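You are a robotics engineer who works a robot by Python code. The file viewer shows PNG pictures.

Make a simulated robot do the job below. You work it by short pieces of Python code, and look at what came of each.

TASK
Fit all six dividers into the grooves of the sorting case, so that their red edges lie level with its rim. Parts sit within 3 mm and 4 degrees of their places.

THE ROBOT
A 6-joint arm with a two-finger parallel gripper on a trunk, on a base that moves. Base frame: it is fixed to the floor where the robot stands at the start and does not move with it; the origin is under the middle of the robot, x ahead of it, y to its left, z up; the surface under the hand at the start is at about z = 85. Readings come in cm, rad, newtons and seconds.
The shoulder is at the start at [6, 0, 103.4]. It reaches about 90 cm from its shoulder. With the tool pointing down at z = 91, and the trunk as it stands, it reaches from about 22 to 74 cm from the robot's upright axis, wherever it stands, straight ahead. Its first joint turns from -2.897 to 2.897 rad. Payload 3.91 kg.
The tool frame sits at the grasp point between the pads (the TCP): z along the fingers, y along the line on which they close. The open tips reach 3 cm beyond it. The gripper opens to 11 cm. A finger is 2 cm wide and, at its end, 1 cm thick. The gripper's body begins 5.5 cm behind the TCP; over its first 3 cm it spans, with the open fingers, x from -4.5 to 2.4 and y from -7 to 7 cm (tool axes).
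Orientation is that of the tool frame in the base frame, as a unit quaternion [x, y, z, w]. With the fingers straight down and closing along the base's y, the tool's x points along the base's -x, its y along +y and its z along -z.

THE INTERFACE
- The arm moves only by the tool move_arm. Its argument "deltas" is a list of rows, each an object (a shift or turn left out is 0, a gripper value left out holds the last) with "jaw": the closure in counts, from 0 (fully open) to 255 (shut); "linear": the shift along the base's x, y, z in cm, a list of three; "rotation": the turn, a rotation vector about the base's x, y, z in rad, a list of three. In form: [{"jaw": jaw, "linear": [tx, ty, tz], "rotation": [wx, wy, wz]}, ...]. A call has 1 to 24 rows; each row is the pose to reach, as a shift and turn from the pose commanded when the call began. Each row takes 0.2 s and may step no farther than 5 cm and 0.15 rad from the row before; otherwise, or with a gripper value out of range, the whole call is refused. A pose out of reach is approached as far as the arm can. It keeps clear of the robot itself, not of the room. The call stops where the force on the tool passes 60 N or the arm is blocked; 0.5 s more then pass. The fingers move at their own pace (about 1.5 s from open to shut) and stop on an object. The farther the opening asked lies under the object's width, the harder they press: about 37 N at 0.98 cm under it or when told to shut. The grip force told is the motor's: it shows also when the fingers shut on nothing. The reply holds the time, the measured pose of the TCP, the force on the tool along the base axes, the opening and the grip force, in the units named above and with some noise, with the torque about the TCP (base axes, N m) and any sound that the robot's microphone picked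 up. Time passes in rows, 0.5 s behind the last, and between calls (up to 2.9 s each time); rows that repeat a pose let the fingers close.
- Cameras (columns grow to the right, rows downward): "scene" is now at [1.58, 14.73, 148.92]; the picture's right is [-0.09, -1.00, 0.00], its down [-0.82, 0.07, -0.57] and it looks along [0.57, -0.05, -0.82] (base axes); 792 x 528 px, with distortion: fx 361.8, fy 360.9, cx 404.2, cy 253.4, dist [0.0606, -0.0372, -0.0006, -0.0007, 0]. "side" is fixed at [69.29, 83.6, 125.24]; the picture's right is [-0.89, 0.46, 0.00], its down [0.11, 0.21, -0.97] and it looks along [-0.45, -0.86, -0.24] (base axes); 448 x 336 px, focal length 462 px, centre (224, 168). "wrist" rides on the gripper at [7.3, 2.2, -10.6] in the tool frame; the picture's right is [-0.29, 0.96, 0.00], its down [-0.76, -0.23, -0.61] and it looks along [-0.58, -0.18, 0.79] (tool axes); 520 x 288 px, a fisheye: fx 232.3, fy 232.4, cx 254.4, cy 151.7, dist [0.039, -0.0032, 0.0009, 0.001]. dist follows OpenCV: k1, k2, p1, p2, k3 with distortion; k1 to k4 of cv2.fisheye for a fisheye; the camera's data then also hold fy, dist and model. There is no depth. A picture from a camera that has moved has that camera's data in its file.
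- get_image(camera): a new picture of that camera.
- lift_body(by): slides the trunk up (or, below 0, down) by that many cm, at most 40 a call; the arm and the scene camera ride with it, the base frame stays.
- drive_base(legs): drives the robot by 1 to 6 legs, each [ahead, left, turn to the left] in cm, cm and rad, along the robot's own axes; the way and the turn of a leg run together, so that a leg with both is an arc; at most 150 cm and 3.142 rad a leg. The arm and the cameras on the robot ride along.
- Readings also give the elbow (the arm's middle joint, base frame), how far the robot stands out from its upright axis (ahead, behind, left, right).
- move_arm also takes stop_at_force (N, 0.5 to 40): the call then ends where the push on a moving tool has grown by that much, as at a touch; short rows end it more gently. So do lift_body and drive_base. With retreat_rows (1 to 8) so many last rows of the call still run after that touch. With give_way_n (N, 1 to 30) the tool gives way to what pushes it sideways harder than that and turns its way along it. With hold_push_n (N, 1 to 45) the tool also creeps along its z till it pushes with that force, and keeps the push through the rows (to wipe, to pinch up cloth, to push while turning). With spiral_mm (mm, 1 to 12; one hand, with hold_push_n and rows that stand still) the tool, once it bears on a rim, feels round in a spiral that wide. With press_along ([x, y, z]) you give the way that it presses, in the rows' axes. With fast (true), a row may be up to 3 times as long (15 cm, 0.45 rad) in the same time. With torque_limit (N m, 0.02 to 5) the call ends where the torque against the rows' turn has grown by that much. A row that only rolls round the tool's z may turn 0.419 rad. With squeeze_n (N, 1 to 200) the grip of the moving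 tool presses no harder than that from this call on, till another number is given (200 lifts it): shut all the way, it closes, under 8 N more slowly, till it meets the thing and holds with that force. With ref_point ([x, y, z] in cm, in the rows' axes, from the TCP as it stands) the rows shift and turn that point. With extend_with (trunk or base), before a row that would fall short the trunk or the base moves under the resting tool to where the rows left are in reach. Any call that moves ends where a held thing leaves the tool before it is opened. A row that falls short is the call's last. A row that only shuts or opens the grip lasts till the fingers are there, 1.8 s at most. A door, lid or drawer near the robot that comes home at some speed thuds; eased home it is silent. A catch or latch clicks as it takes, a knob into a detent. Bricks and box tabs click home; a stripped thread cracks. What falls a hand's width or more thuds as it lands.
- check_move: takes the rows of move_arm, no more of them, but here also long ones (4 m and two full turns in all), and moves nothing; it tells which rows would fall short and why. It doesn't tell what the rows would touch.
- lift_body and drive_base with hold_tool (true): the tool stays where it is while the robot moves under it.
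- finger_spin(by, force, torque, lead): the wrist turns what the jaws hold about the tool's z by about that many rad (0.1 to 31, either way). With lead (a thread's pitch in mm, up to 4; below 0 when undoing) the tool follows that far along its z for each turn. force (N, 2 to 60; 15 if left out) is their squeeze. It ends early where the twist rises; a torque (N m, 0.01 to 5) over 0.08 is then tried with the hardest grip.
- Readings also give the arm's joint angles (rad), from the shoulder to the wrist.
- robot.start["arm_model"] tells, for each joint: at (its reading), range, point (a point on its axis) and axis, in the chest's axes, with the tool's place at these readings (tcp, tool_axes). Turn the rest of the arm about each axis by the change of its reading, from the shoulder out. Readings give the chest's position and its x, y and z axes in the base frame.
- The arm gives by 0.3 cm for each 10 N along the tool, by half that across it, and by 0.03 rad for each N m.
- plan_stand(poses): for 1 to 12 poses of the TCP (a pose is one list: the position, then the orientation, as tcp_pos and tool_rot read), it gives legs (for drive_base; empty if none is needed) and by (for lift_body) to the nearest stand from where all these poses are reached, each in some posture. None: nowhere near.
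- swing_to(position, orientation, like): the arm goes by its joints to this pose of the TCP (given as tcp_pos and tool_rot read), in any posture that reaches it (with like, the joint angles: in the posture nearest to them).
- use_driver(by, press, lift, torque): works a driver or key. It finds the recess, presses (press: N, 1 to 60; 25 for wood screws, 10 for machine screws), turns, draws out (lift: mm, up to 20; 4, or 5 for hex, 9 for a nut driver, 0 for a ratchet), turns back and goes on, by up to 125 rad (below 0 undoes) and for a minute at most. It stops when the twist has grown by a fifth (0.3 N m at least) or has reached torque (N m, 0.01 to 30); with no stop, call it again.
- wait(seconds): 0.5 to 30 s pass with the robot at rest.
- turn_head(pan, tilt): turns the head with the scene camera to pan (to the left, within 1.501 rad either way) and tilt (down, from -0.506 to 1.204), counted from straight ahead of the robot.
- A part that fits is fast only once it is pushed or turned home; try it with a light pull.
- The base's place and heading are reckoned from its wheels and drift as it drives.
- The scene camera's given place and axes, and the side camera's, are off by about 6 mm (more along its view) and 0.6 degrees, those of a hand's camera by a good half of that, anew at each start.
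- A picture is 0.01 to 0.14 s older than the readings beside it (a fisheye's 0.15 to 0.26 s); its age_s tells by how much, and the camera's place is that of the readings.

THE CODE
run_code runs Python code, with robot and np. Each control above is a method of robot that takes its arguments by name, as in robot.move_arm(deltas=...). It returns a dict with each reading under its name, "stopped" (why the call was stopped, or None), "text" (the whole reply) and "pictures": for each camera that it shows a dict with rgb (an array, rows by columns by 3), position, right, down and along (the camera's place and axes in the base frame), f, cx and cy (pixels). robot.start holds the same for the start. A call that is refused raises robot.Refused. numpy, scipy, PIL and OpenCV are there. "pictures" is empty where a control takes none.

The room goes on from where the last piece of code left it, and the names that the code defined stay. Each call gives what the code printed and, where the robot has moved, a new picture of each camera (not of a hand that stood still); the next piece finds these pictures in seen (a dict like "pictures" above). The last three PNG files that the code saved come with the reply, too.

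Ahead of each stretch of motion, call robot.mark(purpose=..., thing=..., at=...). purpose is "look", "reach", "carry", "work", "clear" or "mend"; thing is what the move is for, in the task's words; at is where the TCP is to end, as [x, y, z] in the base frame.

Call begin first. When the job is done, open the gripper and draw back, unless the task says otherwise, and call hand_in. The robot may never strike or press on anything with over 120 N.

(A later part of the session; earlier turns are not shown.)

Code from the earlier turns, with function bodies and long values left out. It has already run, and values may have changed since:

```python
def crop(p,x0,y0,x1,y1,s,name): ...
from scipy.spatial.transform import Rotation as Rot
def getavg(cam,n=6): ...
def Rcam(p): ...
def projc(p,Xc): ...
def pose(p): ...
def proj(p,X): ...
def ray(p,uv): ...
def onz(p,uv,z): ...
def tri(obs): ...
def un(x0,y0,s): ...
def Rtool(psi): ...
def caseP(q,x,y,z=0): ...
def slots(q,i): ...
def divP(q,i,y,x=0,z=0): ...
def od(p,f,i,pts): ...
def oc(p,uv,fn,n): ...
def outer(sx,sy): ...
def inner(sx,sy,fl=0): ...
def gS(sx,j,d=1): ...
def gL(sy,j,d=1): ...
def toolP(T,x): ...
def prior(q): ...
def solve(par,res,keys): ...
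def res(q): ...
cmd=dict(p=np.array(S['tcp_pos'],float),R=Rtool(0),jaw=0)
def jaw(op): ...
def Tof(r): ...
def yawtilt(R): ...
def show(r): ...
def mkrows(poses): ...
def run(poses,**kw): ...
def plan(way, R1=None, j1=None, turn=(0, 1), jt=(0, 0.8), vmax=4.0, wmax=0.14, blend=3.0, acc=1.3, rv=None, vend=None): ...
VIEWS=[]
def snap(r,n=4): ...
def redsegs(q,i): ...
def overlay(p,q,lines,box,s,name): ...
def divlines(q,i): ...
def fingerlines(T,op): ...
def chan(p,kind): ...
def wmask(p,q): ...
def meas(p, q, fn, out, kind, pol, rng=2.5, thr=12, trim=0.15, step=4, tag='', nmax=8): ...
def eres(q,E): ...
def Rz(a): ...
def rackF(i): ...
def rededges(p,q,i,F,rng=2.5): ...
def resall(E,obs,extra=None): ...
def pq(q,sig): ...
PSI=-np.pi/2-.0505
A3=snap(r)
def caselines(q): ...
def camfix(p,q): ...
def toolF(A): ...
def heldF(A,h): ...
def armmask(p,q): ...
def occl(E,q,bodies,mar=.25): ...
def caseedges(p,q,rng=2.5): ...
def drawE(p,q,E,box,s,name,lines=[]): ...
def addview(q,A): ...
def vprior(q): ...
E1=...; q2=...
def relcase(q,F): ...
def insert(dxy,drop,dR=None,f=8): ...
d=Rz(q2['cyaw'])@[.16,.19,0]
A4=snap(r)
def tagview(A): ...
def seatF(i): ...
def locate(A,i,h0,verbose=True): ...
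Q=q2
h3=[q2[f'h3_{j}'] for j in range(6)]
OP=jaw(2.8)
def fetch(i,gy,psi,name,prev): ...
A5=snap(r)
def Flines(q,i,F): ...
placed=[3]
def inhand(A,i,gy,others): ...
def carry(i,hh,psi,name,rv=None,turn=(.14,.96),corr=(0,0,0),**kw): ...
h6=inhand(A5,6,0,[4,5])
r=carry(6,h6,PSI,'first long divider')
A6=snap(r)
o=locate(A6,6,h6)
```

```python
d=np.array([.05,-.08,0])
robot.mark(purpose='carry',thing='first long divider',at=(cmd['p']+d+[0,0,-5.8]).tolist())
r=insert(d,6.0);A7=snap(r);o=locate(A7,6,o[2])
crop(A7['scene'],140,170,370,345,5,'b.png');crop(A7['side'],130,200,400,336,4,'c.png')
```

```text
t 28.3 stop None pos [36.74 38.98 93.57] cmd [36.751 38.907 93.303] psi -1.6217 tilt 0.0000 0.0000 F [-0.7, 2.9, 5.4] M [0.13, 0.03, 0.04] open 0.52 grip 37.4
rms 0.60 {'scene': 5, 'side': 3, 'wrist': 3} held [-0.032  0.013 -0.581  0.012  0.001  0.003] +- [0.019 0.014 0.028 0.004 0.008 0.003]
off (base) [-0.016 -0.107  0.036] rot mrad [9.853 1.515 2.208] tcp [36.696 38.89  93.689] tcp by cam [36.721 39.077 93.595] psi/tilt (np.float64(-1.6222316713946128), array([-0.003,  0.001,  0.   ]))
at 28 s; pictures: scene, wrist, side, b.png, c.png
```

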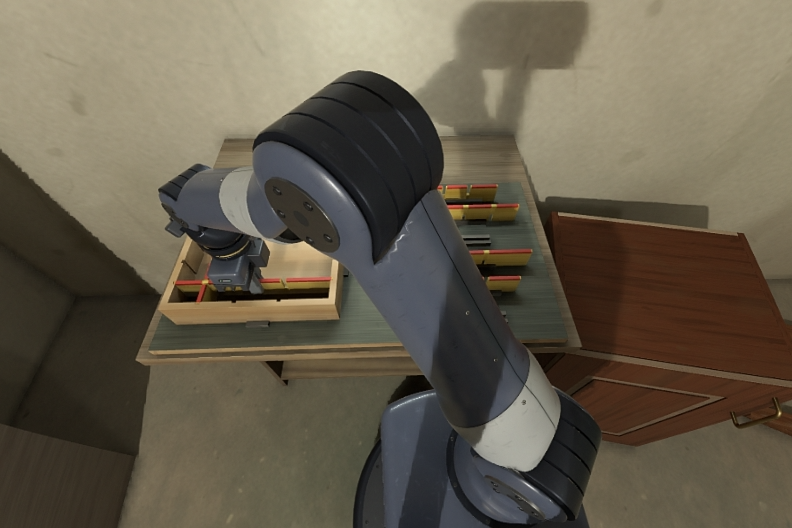

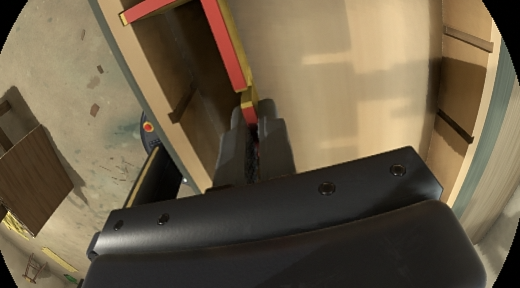

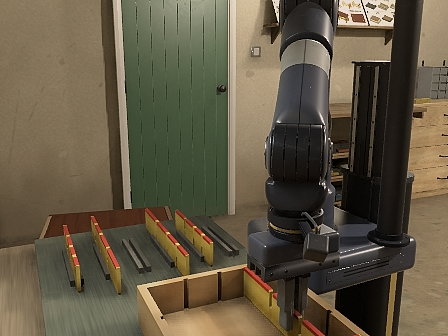

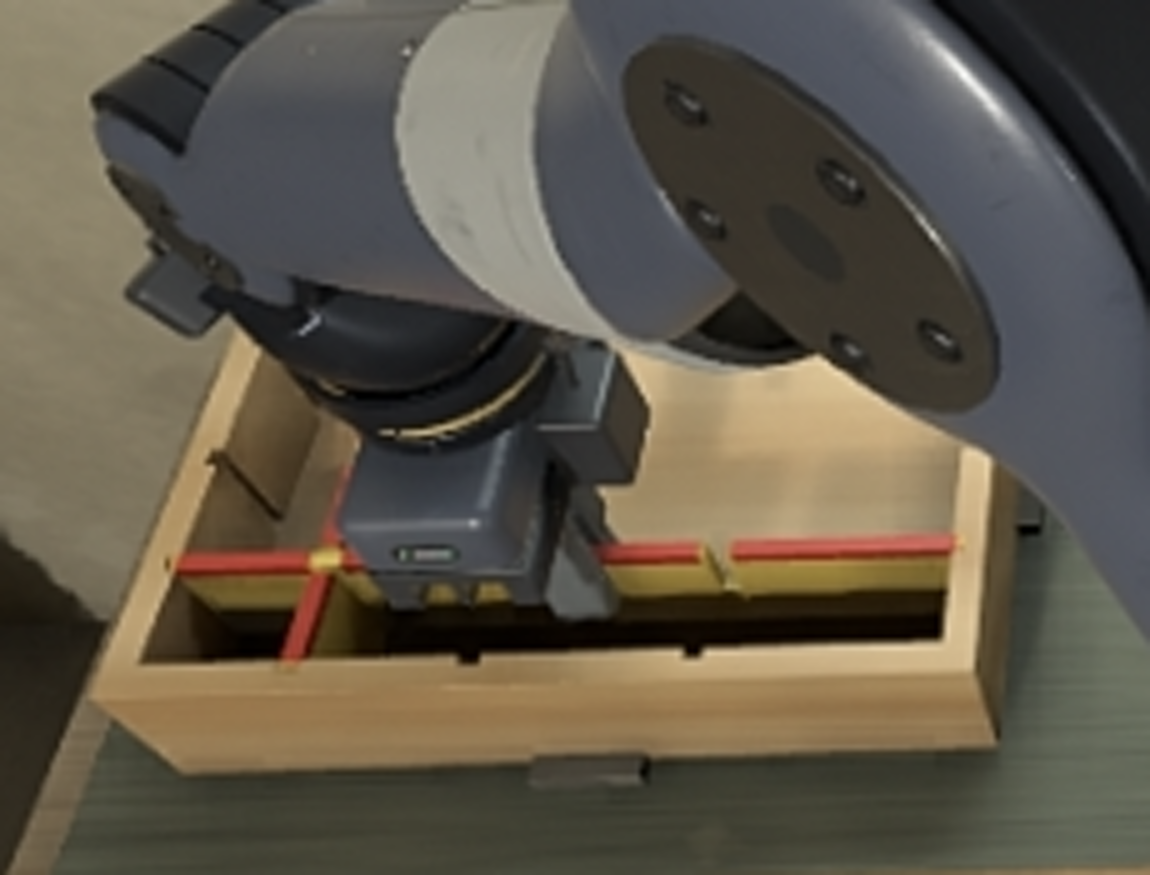

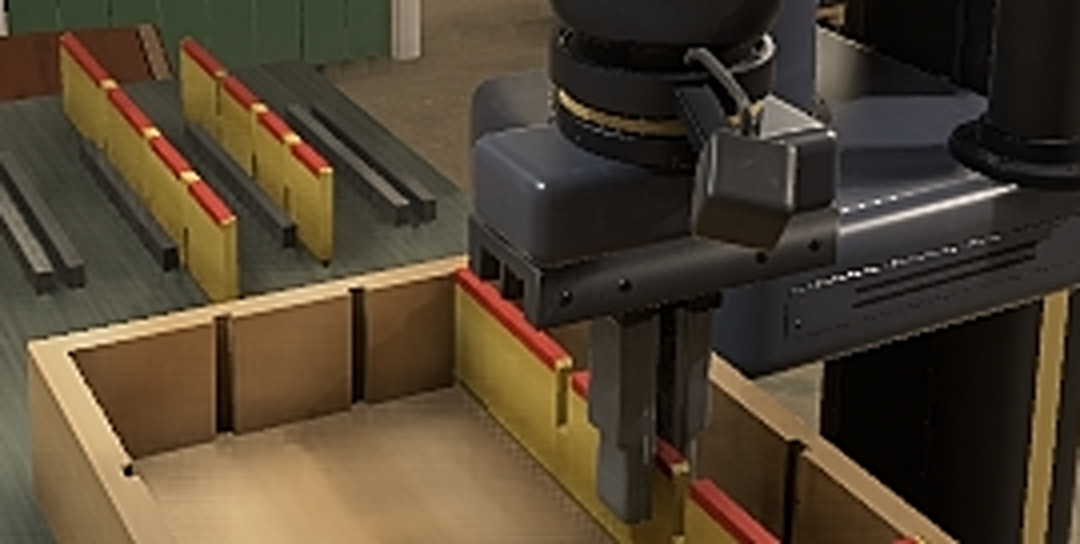

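```python
placed=[3,6]
r=fetch(1,-.6,PSI,'second short divider','first long divider');A8=snap(r);tagview(A8)
def seats(A):
    L=sum([Flines(Q,k,seatF(k)) for k in placed],[])
    overlay(A['scene'],Q,L,(140,190,370,345),6,'b.png');overlay(A['side'],Q,L,(130,240,400,336),5,'c.png')
seats(A8);h1=inhand(A8,1,-.6,[2])
```

```text
t 29.5 stop None pos [36.75 38.96 93.53] cmd [36.751 38.907 93.303] psi -1.6217 tilt -0.0014 0.0014 F [-0.1, 0.1, 0.2] M [-0.02, 0.05, 0.0] open 2.8 grip 0.0
19 every row is in reach
t 34.7 stop None pos [58.73 -0.66 92.46] cmd [58.617 -0.712 92.35 ] psi -1.6245 tilt -0.0014 0.0015 F [2.2, -0.8, 0.0] M [-0.01, -0.08, 0.01] open 0.47 grip 37.2
in hand [-0.027  0.579 -0.459 -0.001  0.003  0.005] tcp [58.688 -0.722 92.422]
at 35 s; pictures: scene, wrist, side, b.png, c.png
```

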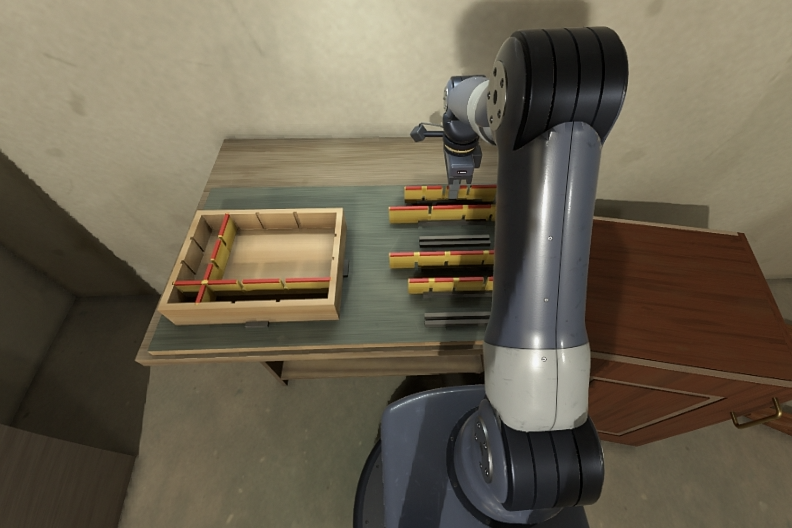

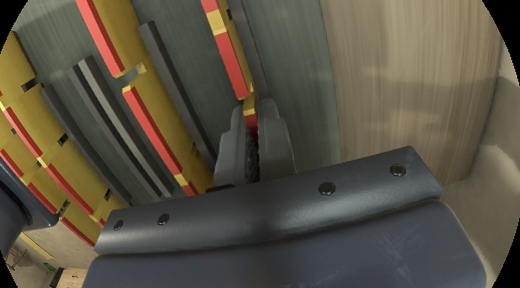

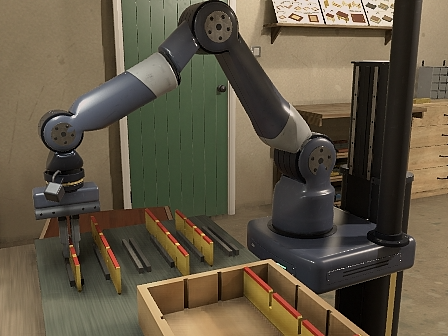

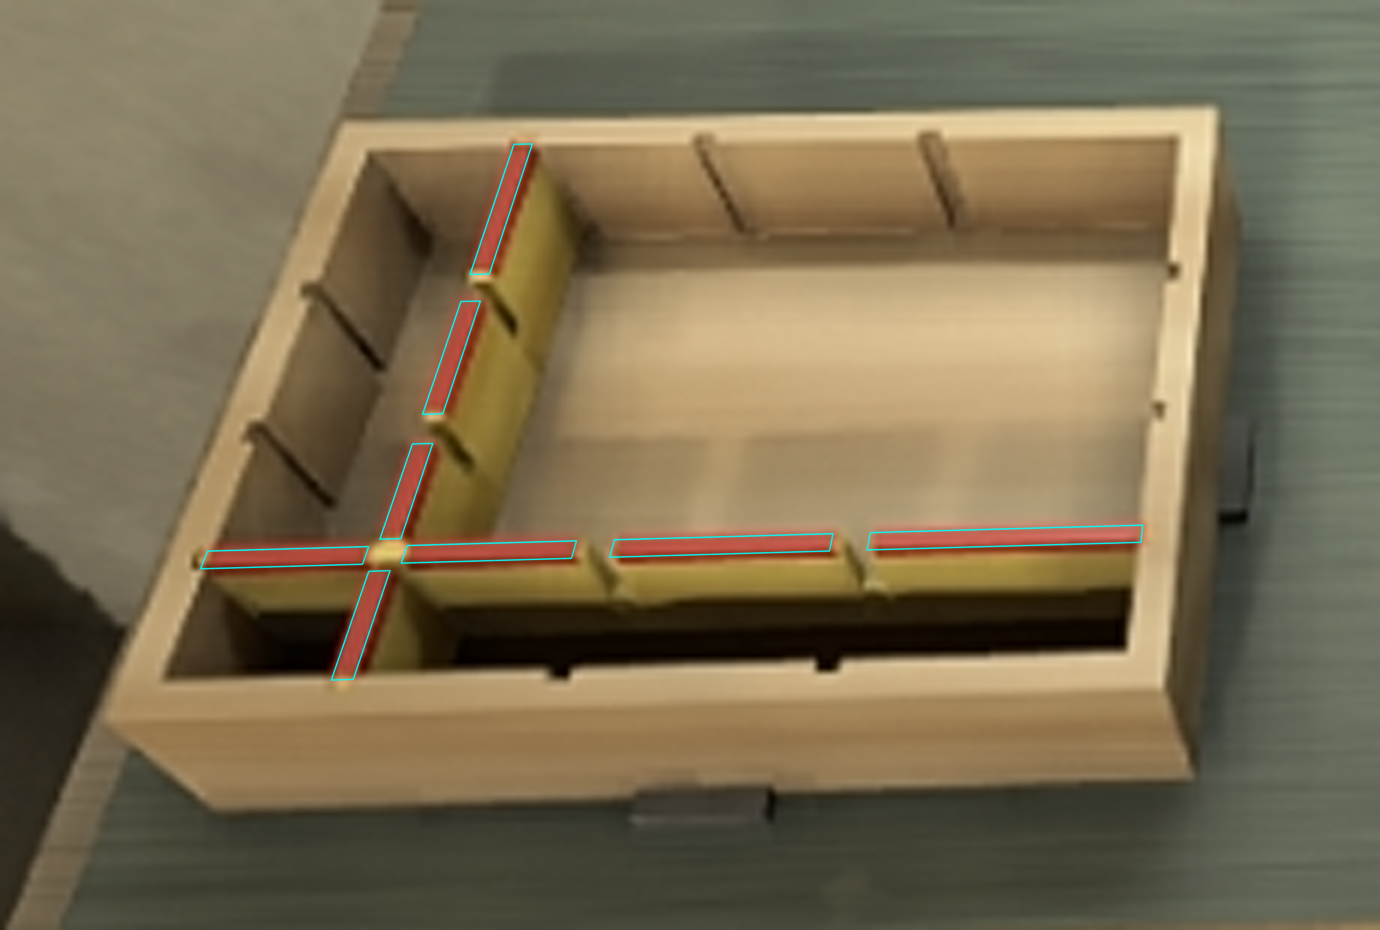

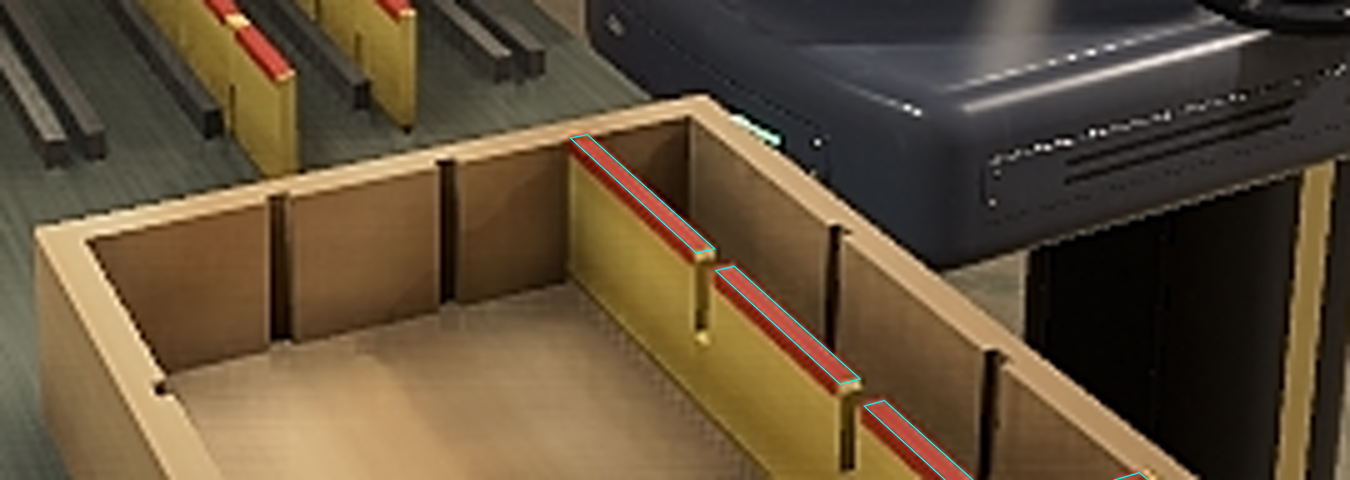

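```python
r=carry(1,h1,-.0515,'second short divider',corr=(.03,-.02,0),turn=(.16,.96));A9=snap(r)
o=locate(A9,1,h1)
def look(A,o): drawE(A['wrist'],o[3],o[4],(0,0,460,230),3,'a.png');drawE(A['scene'],o[3],o[4],(140,190,370,345),5,'b.png');drawE(A['side'],o[3],o[4],(130,200,420,336),4,'c.png')
look(A9,o)
```

```text
18 every row is in reach
t 38.7 stop None pos [43.46 41.34 99.29] cmd [43.399 41.165 99.231] psi -0.0540 tilt -0.0001 -0.0020 F [-0.4, 0.7, 0.0] M [0.01, -0.06, 0.01] open 0.47 grip 36.6
rms 0.59 {'scene': 7, 'side': 13, 'wrist': 5} held [-0.047  0.582 -0.485  0.005  0.008 -0.002] +- [0.015 0.006 0.016 0.002 0.01  0.003]
off (base) [-0.021  0.042  5.759] rot mrad [-6.713  3.635 -5.311] tcp [43.351 41.245 99.317] tcp by cam [43.416 41.177 99.231] psi/tilt (np.float64(-0.05422642163769138), array([ 0.001, -0.002, -0.   ]))
at 39 s; pictures: scene, wrist, side, a.png, b.png, c.png
```

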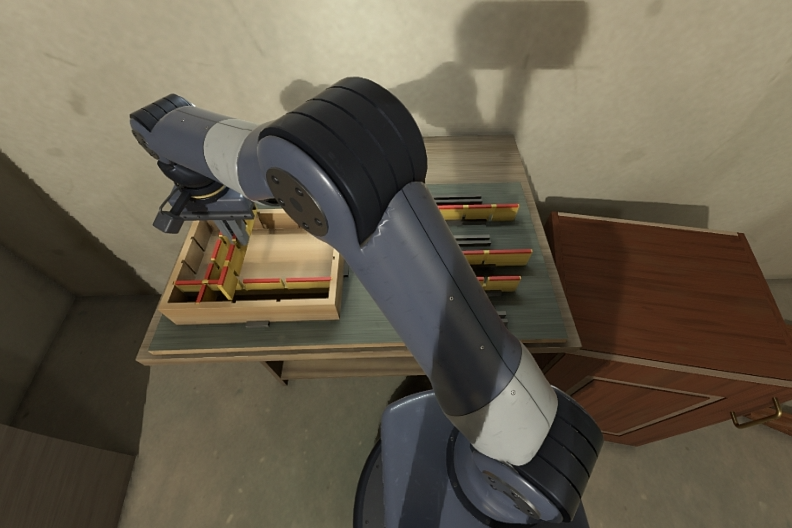

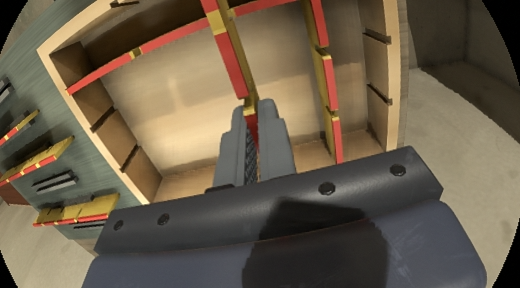

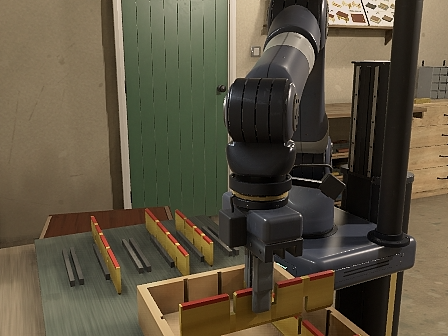

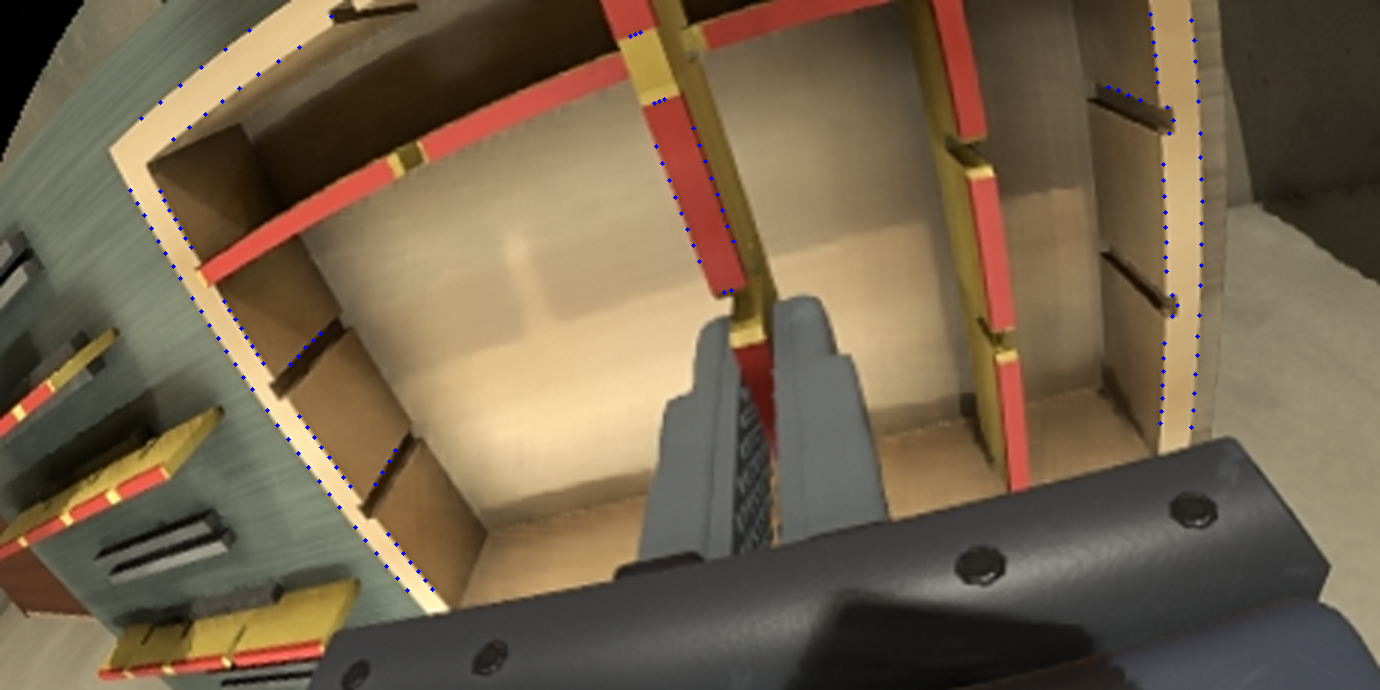

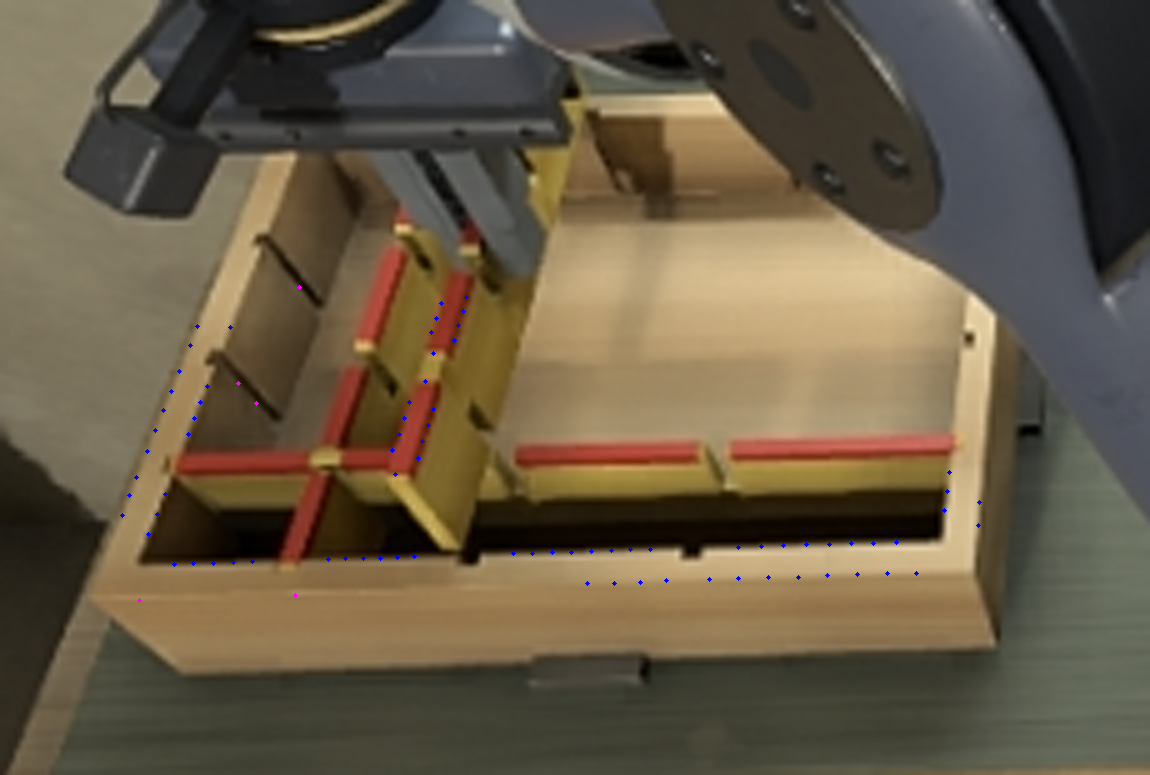

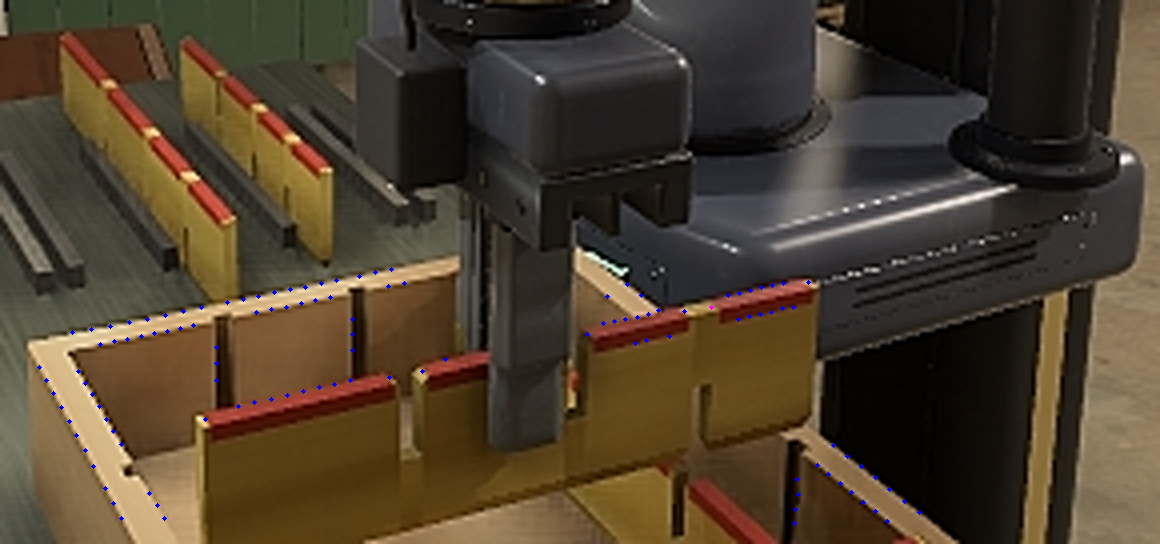

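```python
d=np.array([.03,-.02,0])
robot.mark(purpose='carry',thing='second short divider',at=(cmd['p']+d+[0,0,-5.8]).tolist())
r=insert(d,5.98,dR=[0,0,.004]);A10=snap(r);o=locate(A10,1,o[2])
crop(A10['scene'],140,170,370,345,5,'b.png');crop(A10['side'],130,200,400,336,4,'c.png')
```

```text
t 42.3 stop None pos [43.4  41.17 93.69] cmd [43.429 41.145 93.251] psi -0.0460 tilt -0.0000 -0.0020 F [-0.8, 0.1, 7.1] M [0.01, 0.35, -0.04] open 0.47 grip 36.4
rms 0.53 {'scene': 5, 'side': 4, 'wrist': 4} held [-0.041  0.581 -0.468  0.008  0.005 -0.003] +- [0.018 0.007 0.03  0.005 0.009 0.004]
off (base) [-0.014  0.008  0.031] rot mrad [-4.384  5.628  0.639] tcp [43.357 41.208 93.572] tcp by cam [43.314 41.119 93.556] psi/tilt (np.float64(-0.047676785350110225), array([ 0.   , -0.002, -0.   ]))
at 42 s; pictures: scene, wrist, side, b.png, c.png
```

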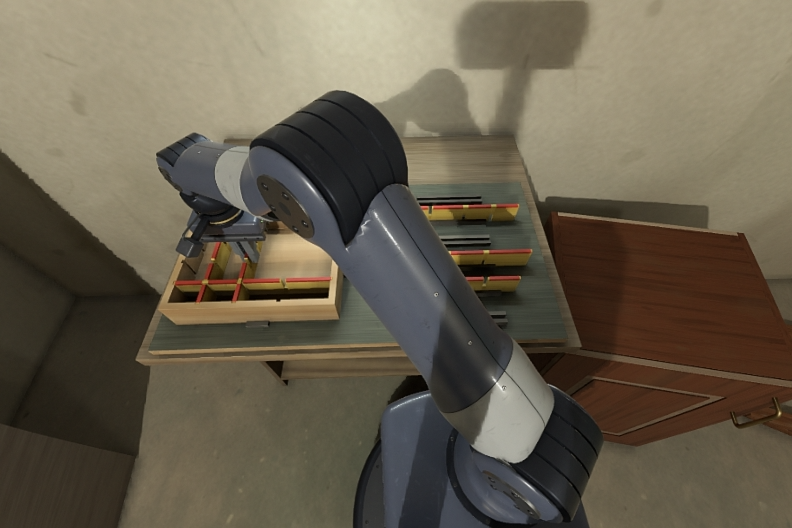

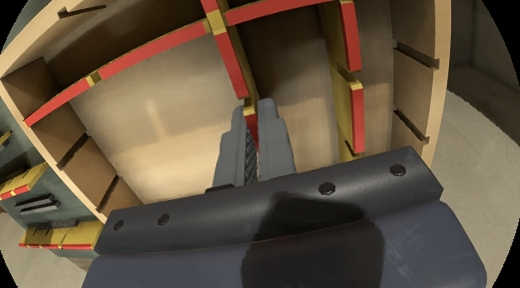

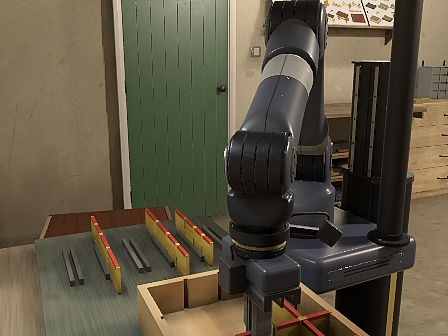

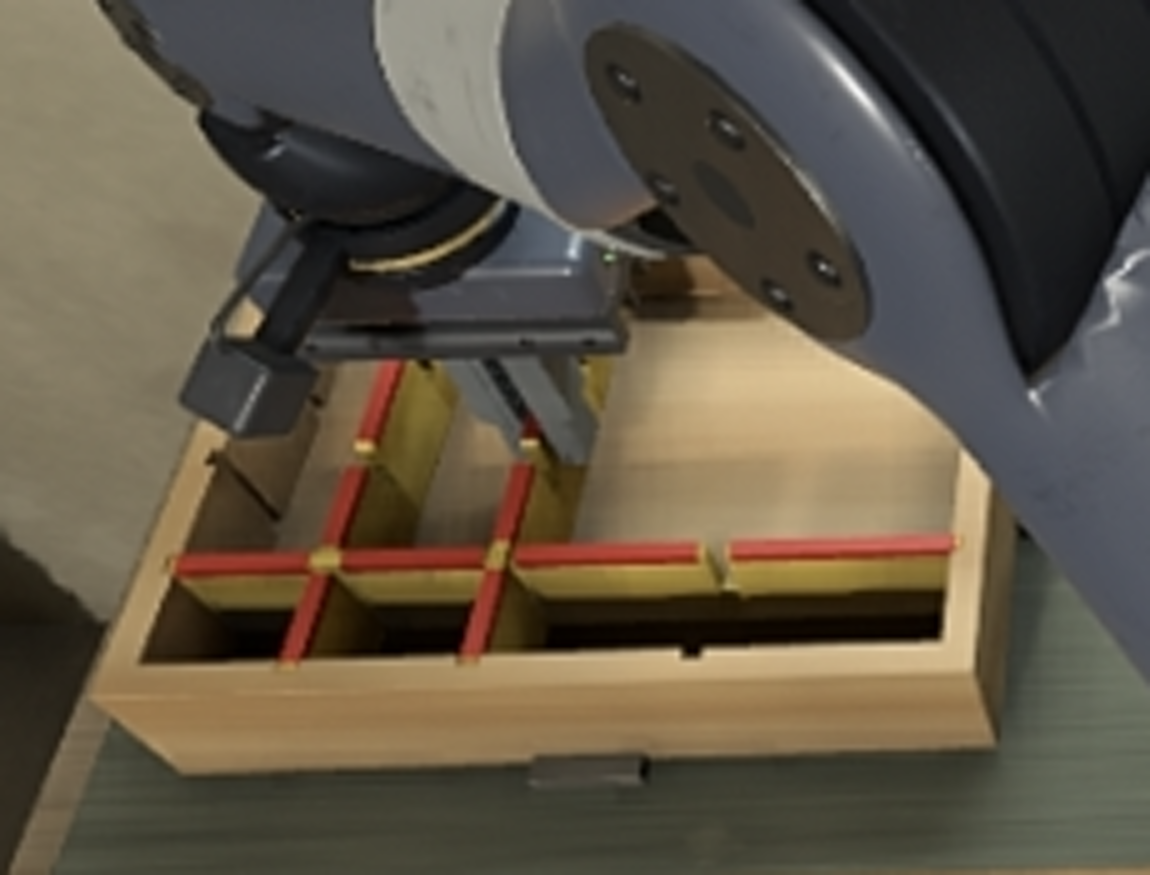

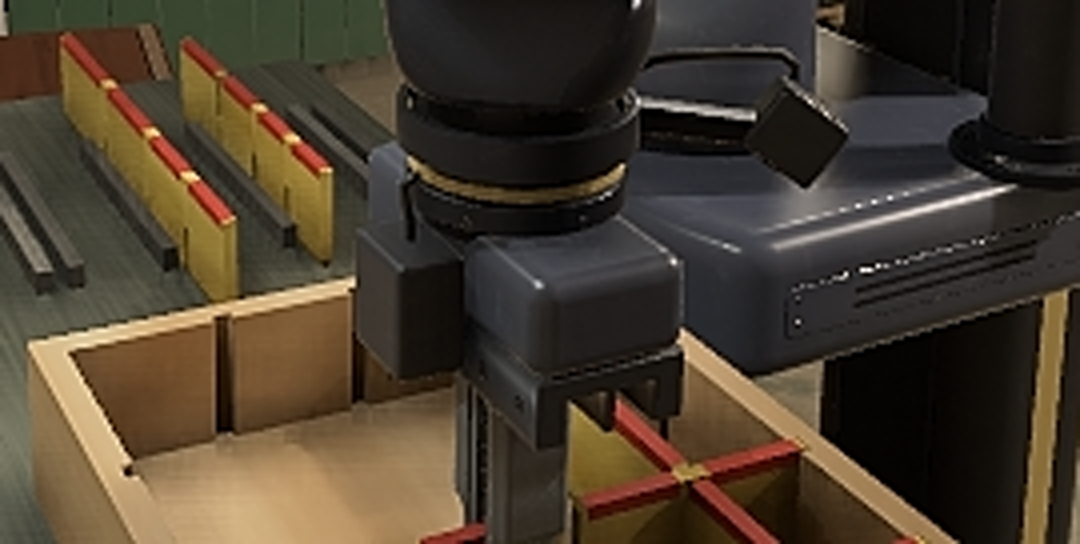

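```python
placed=[3,6,1]
r=fetch(2,0,PSI+.002,'second long divider','second short divider');A11=snap(r);tagview(A11)
seats(A11);h2=inhand(A11,2,0,[4])
```

```text
t 43.5 stop None pos [43.41 41.17 93.71] cmd [43.429 41.145 93.251] psi -0.0460 tilt -0.0020 0.0000 F [0.6, -0.4, 0.5] M [0.02, 0.02, 0.0] open 2.81 grip 0.3
20 every row is in reach
t 48.3 stop None pos [52.75  0.4  92.45] cmd [52.675  0.208 92.35 ] psi -1.6189 tilt 0.0001 0.0028 F [-0.6, -0.4, -0.1] M [-0.01, 0.01, -0.03] open 0.46 grip 36.9
in hand [-0.039 -0.06  -0.514  0.003  0.002 -0.001] tcp [52.697  0.295 92.423]
at 48 s; pictures: scene, wrist, side, b.png, c.png
```

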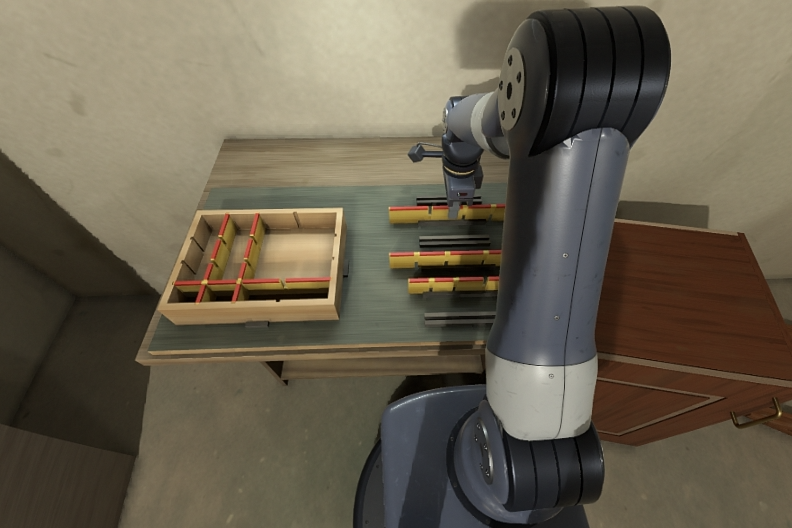

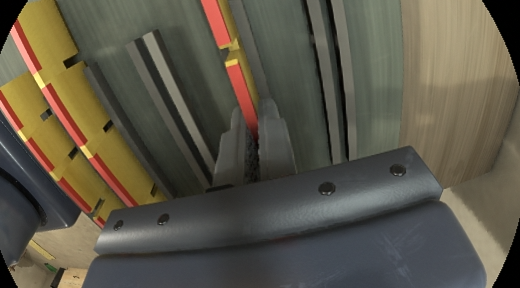

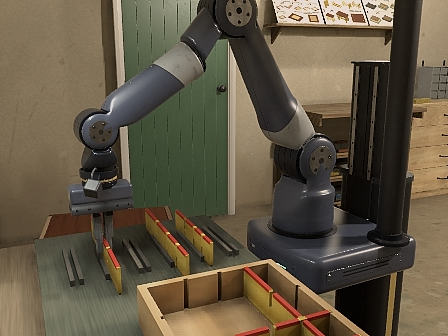

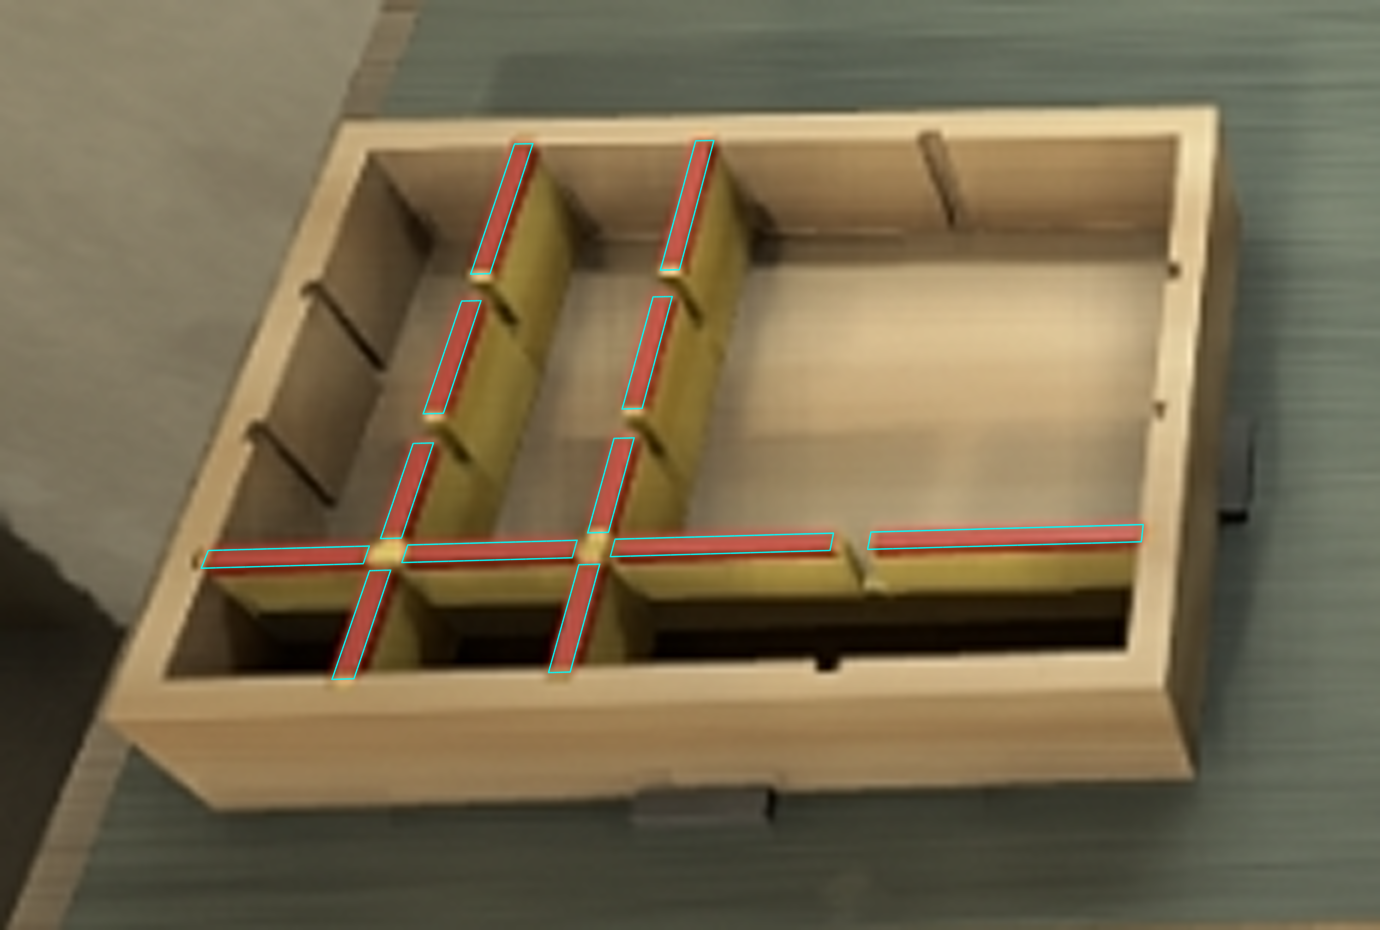

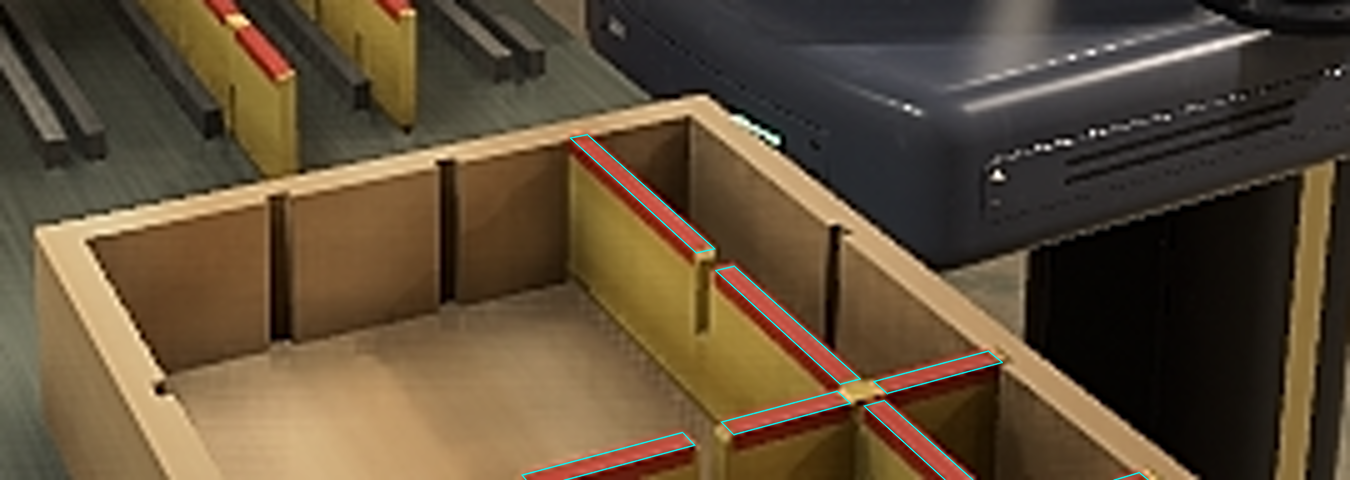

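```python
Rs,ts=seatF(2)(Q);t=ts-Rs@h2[:3]+[.04,-.04,0];end=t.copy();t[2]+=5.7
pl=plan([np.r_[cmd['p'][:2],101.5],np.r_[t[:2],101.5],t],Rtool(np.pi/2-.051),turn=(.14,.97),blend=[(3.5,6),(6,2)],wmax=.2)
print(len(pl),mkrows(pl)[-1],robot.check_move(deltas=mkrows(pl))['text'])
robot.mark(purpose='carry',thing='second long divider',at=end.tolist())
try: r=run(pl)
except robot.Refused as ex:
    print(ex); r=run(pl,fast=True)
A12=snap(r);o=locate(A12,2,h2);look(A12,o)
```

```text
22 {'linear': [-11.516011929702358, 38.47639310606154, 6.935041882362185], 'rotation': [0.0, 0.0, 3.139092653589793]} every row is in reach
row 5 steps farther than a row can; nothing moved
t 53.0 stop None pos [41.26 38.84 99.38] cmd [41.159 38.684 99.285] psi 1.5171 tilt 0.0014 -0.0015 F [0.7, 0.4, 0.1] M [0.02, 0.0, 0.0] open 0.46 grip 36.8
rms 0.74 {'scene': 4, 'side': 6, 'wrist': 6} held [-0.075 -0.124 -0.882  0.004 -0.004  0.001] +- [0.01  0.012 0.032 0.003 0.009 0.002]
off (base) [-0.084  0.034  5.743] rot mrad [-3.733  3.001  0.855] tcp [40.994 38.695 99.696] tcp by cam [41.16  38.617 99.317] psi/tilt (np.float64(1.5194265061559675), array([-0.   , -0.002, -0.   ]))
at 53 s; pictures: scene, wrist, side, a.png, b.png, c.png
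```

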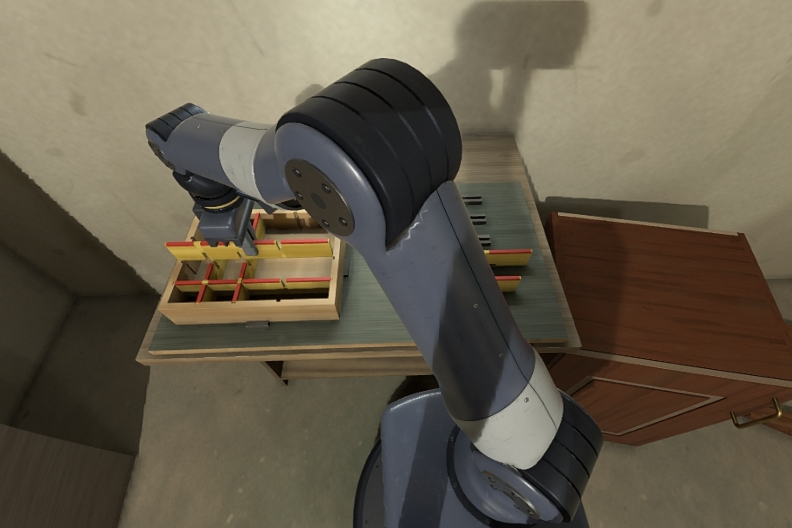

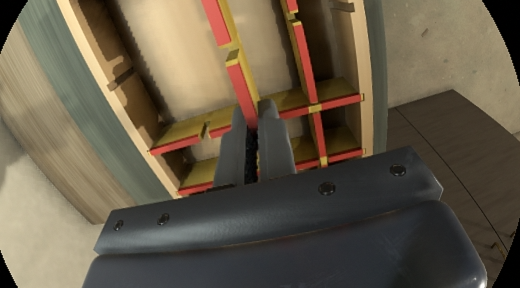

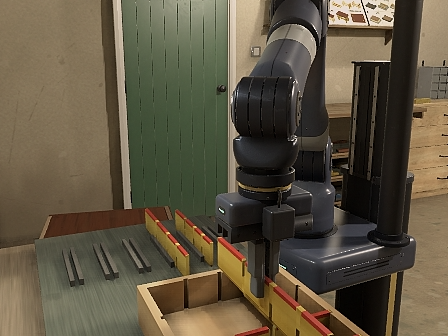

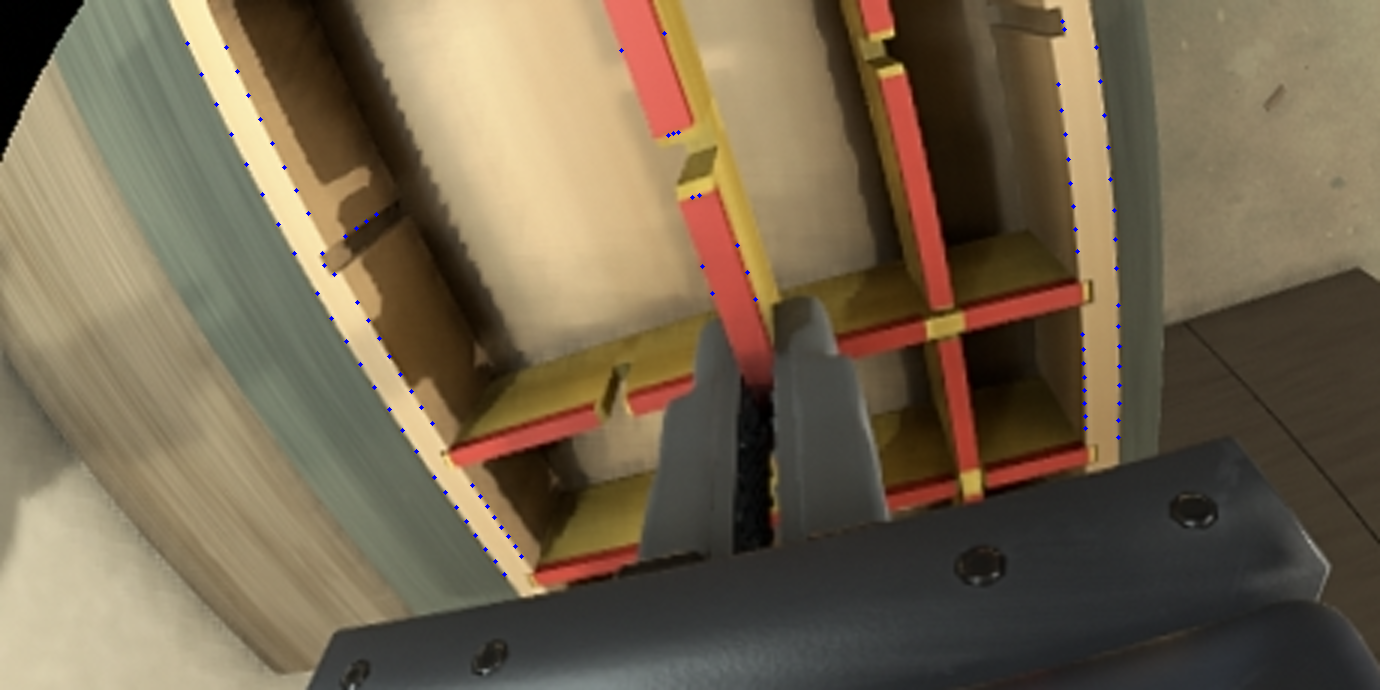

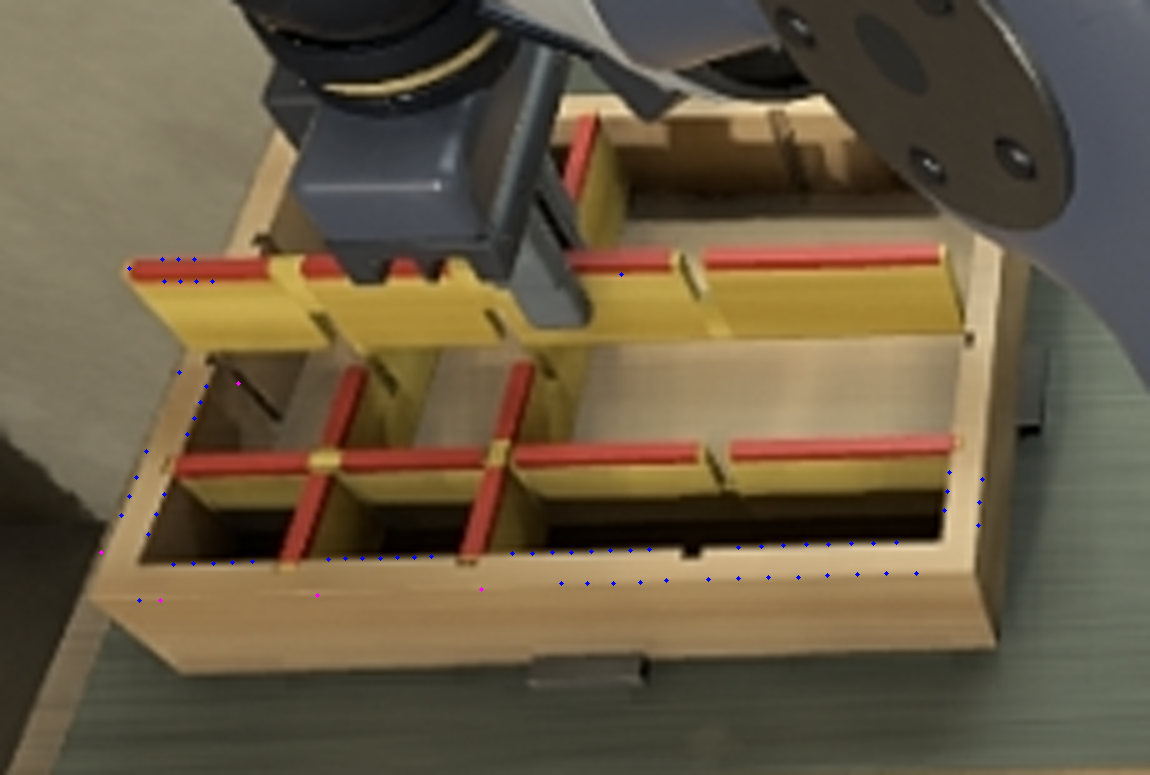

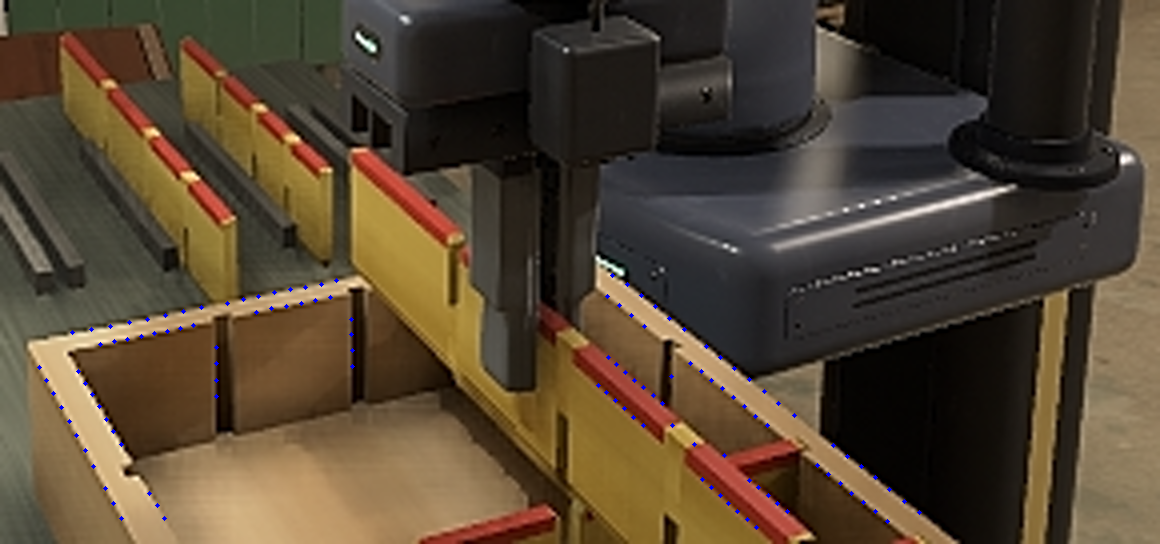

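```python
A12b=snap(r);print([A12b[c_]['age_s'] for c_ in A12b],A12['wrist']['position'],A12b['wrist']['position']);o=locate(A12b,2,h2)
```

```text
[0.04, 0.066, 0.212] [ 38.59  31.51 109.9 ] [ 38.59  31.51 109.9 ]
rms 0.73 {'scene': 4, 'side': 6, 'wrist': 6} held [-0.077 -0.125 -0.885  0.003 -0.004  0.001] +- [0.01  0.012 0.032 0.003 0.008 0.002]
off (base) [-0.082  0.035  5.739] rot mrad [-3.305  2.698  0.781] tcp [40.994 38.695 99.695] tcp by cam [41.16  38.617 99.317] psi/tilt (np.float64(1.5194432955410715), array([-0.   , -0.002, -0.   ]))
at 53 s; pictures: none, as the robot has not moved
```

```python
A=A12b;q=dict(Q);addview(q,A);h=f"h{A['wrist']['id']}"
for j in range(6): q[f'{h}_{j}']=h2[j]
keys=[k for k in q if k not in Q];F=heldF(A,h)
A['scene']['_m'][237:262,260:335]=1;A['side']['_m'][234:266,214:246]=1
for rg in (2,1.5):
    E=sum([rededges(p,q,2,F,rg) for p in A.values()],[])+caseedges(A['scene'],q,rg)+caseedges(A['side'],q,rg)
    E=occl(E,q,[(2,F)]+[(k,seatF(k)) for k in placed])
    q,sig,s=solve(q,lambda q:np.r_[eres(q,E),vprior({k:q[k] for k in keys})],keys)
R,t=F(q);Rs,ts=seatF(2)(q);print(np.sqrt(np.mean(s.fun**2)),t-ts,Rot.from_matrix(R@Rs.T).as_rotvec()*1000,np.array([q[f'{h}_{j}'] for j in range(6)]),toolF(A)(q)[1])
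```

```text
0.6227093176720467 [-0.11  -0.002  5.704] [-1.165 -0.03  -0.568] [-0.025 -0.057 -0.535  0.003 -0.001 -0.001] [41.022 38.723 99.31 ]
at 53 s; pictures: none, as the robot has not moved
```

```python
d=np.array([.08,0,0])
robot.mark(purpose='carry',thing='second long divider',at=(cmd['p']+d+[0,0,-5.75]).tolist())
r=insert(d,5.95);A13=snap(r);o=locate(A13,2,h2)
crop(A13['scene'],140,170,370,345,5,'b.png');crop(A13['side'],130,200,400,336,4,'c.png')
```

```text
t 56.7 stop None pos [41.28 38.84 93.77] cmd [41.239 38.684 93.335] psi 1.5171 tilt -0.0001 -0.0028 F [0.5, 0.4, 6.0] M [-0.08, -0.03, -0.04] open 0.46 grip 37.4
rms 0.58 {'scene': 4, 'side': 0, 'wrist': 6} held [-0.026 -0.036 -0.463  0.003  0.002 -0.001] +- [0.017 0.017 0.067 0.005 0.008 0.002]
off (base) [0.015 0.053 0.102] rot mrad [-0.727 -2.087 -2.906] tcp [41.148 38.799 93.636] tcp by cam [41.264 38.597 93.753] psi/tilt (np.float64(1.5176474907858308), array([ 0.003, -0.   ,  0.   ]))
at 57 s; pictures: scene, wrist, side, b.png, c.png
```

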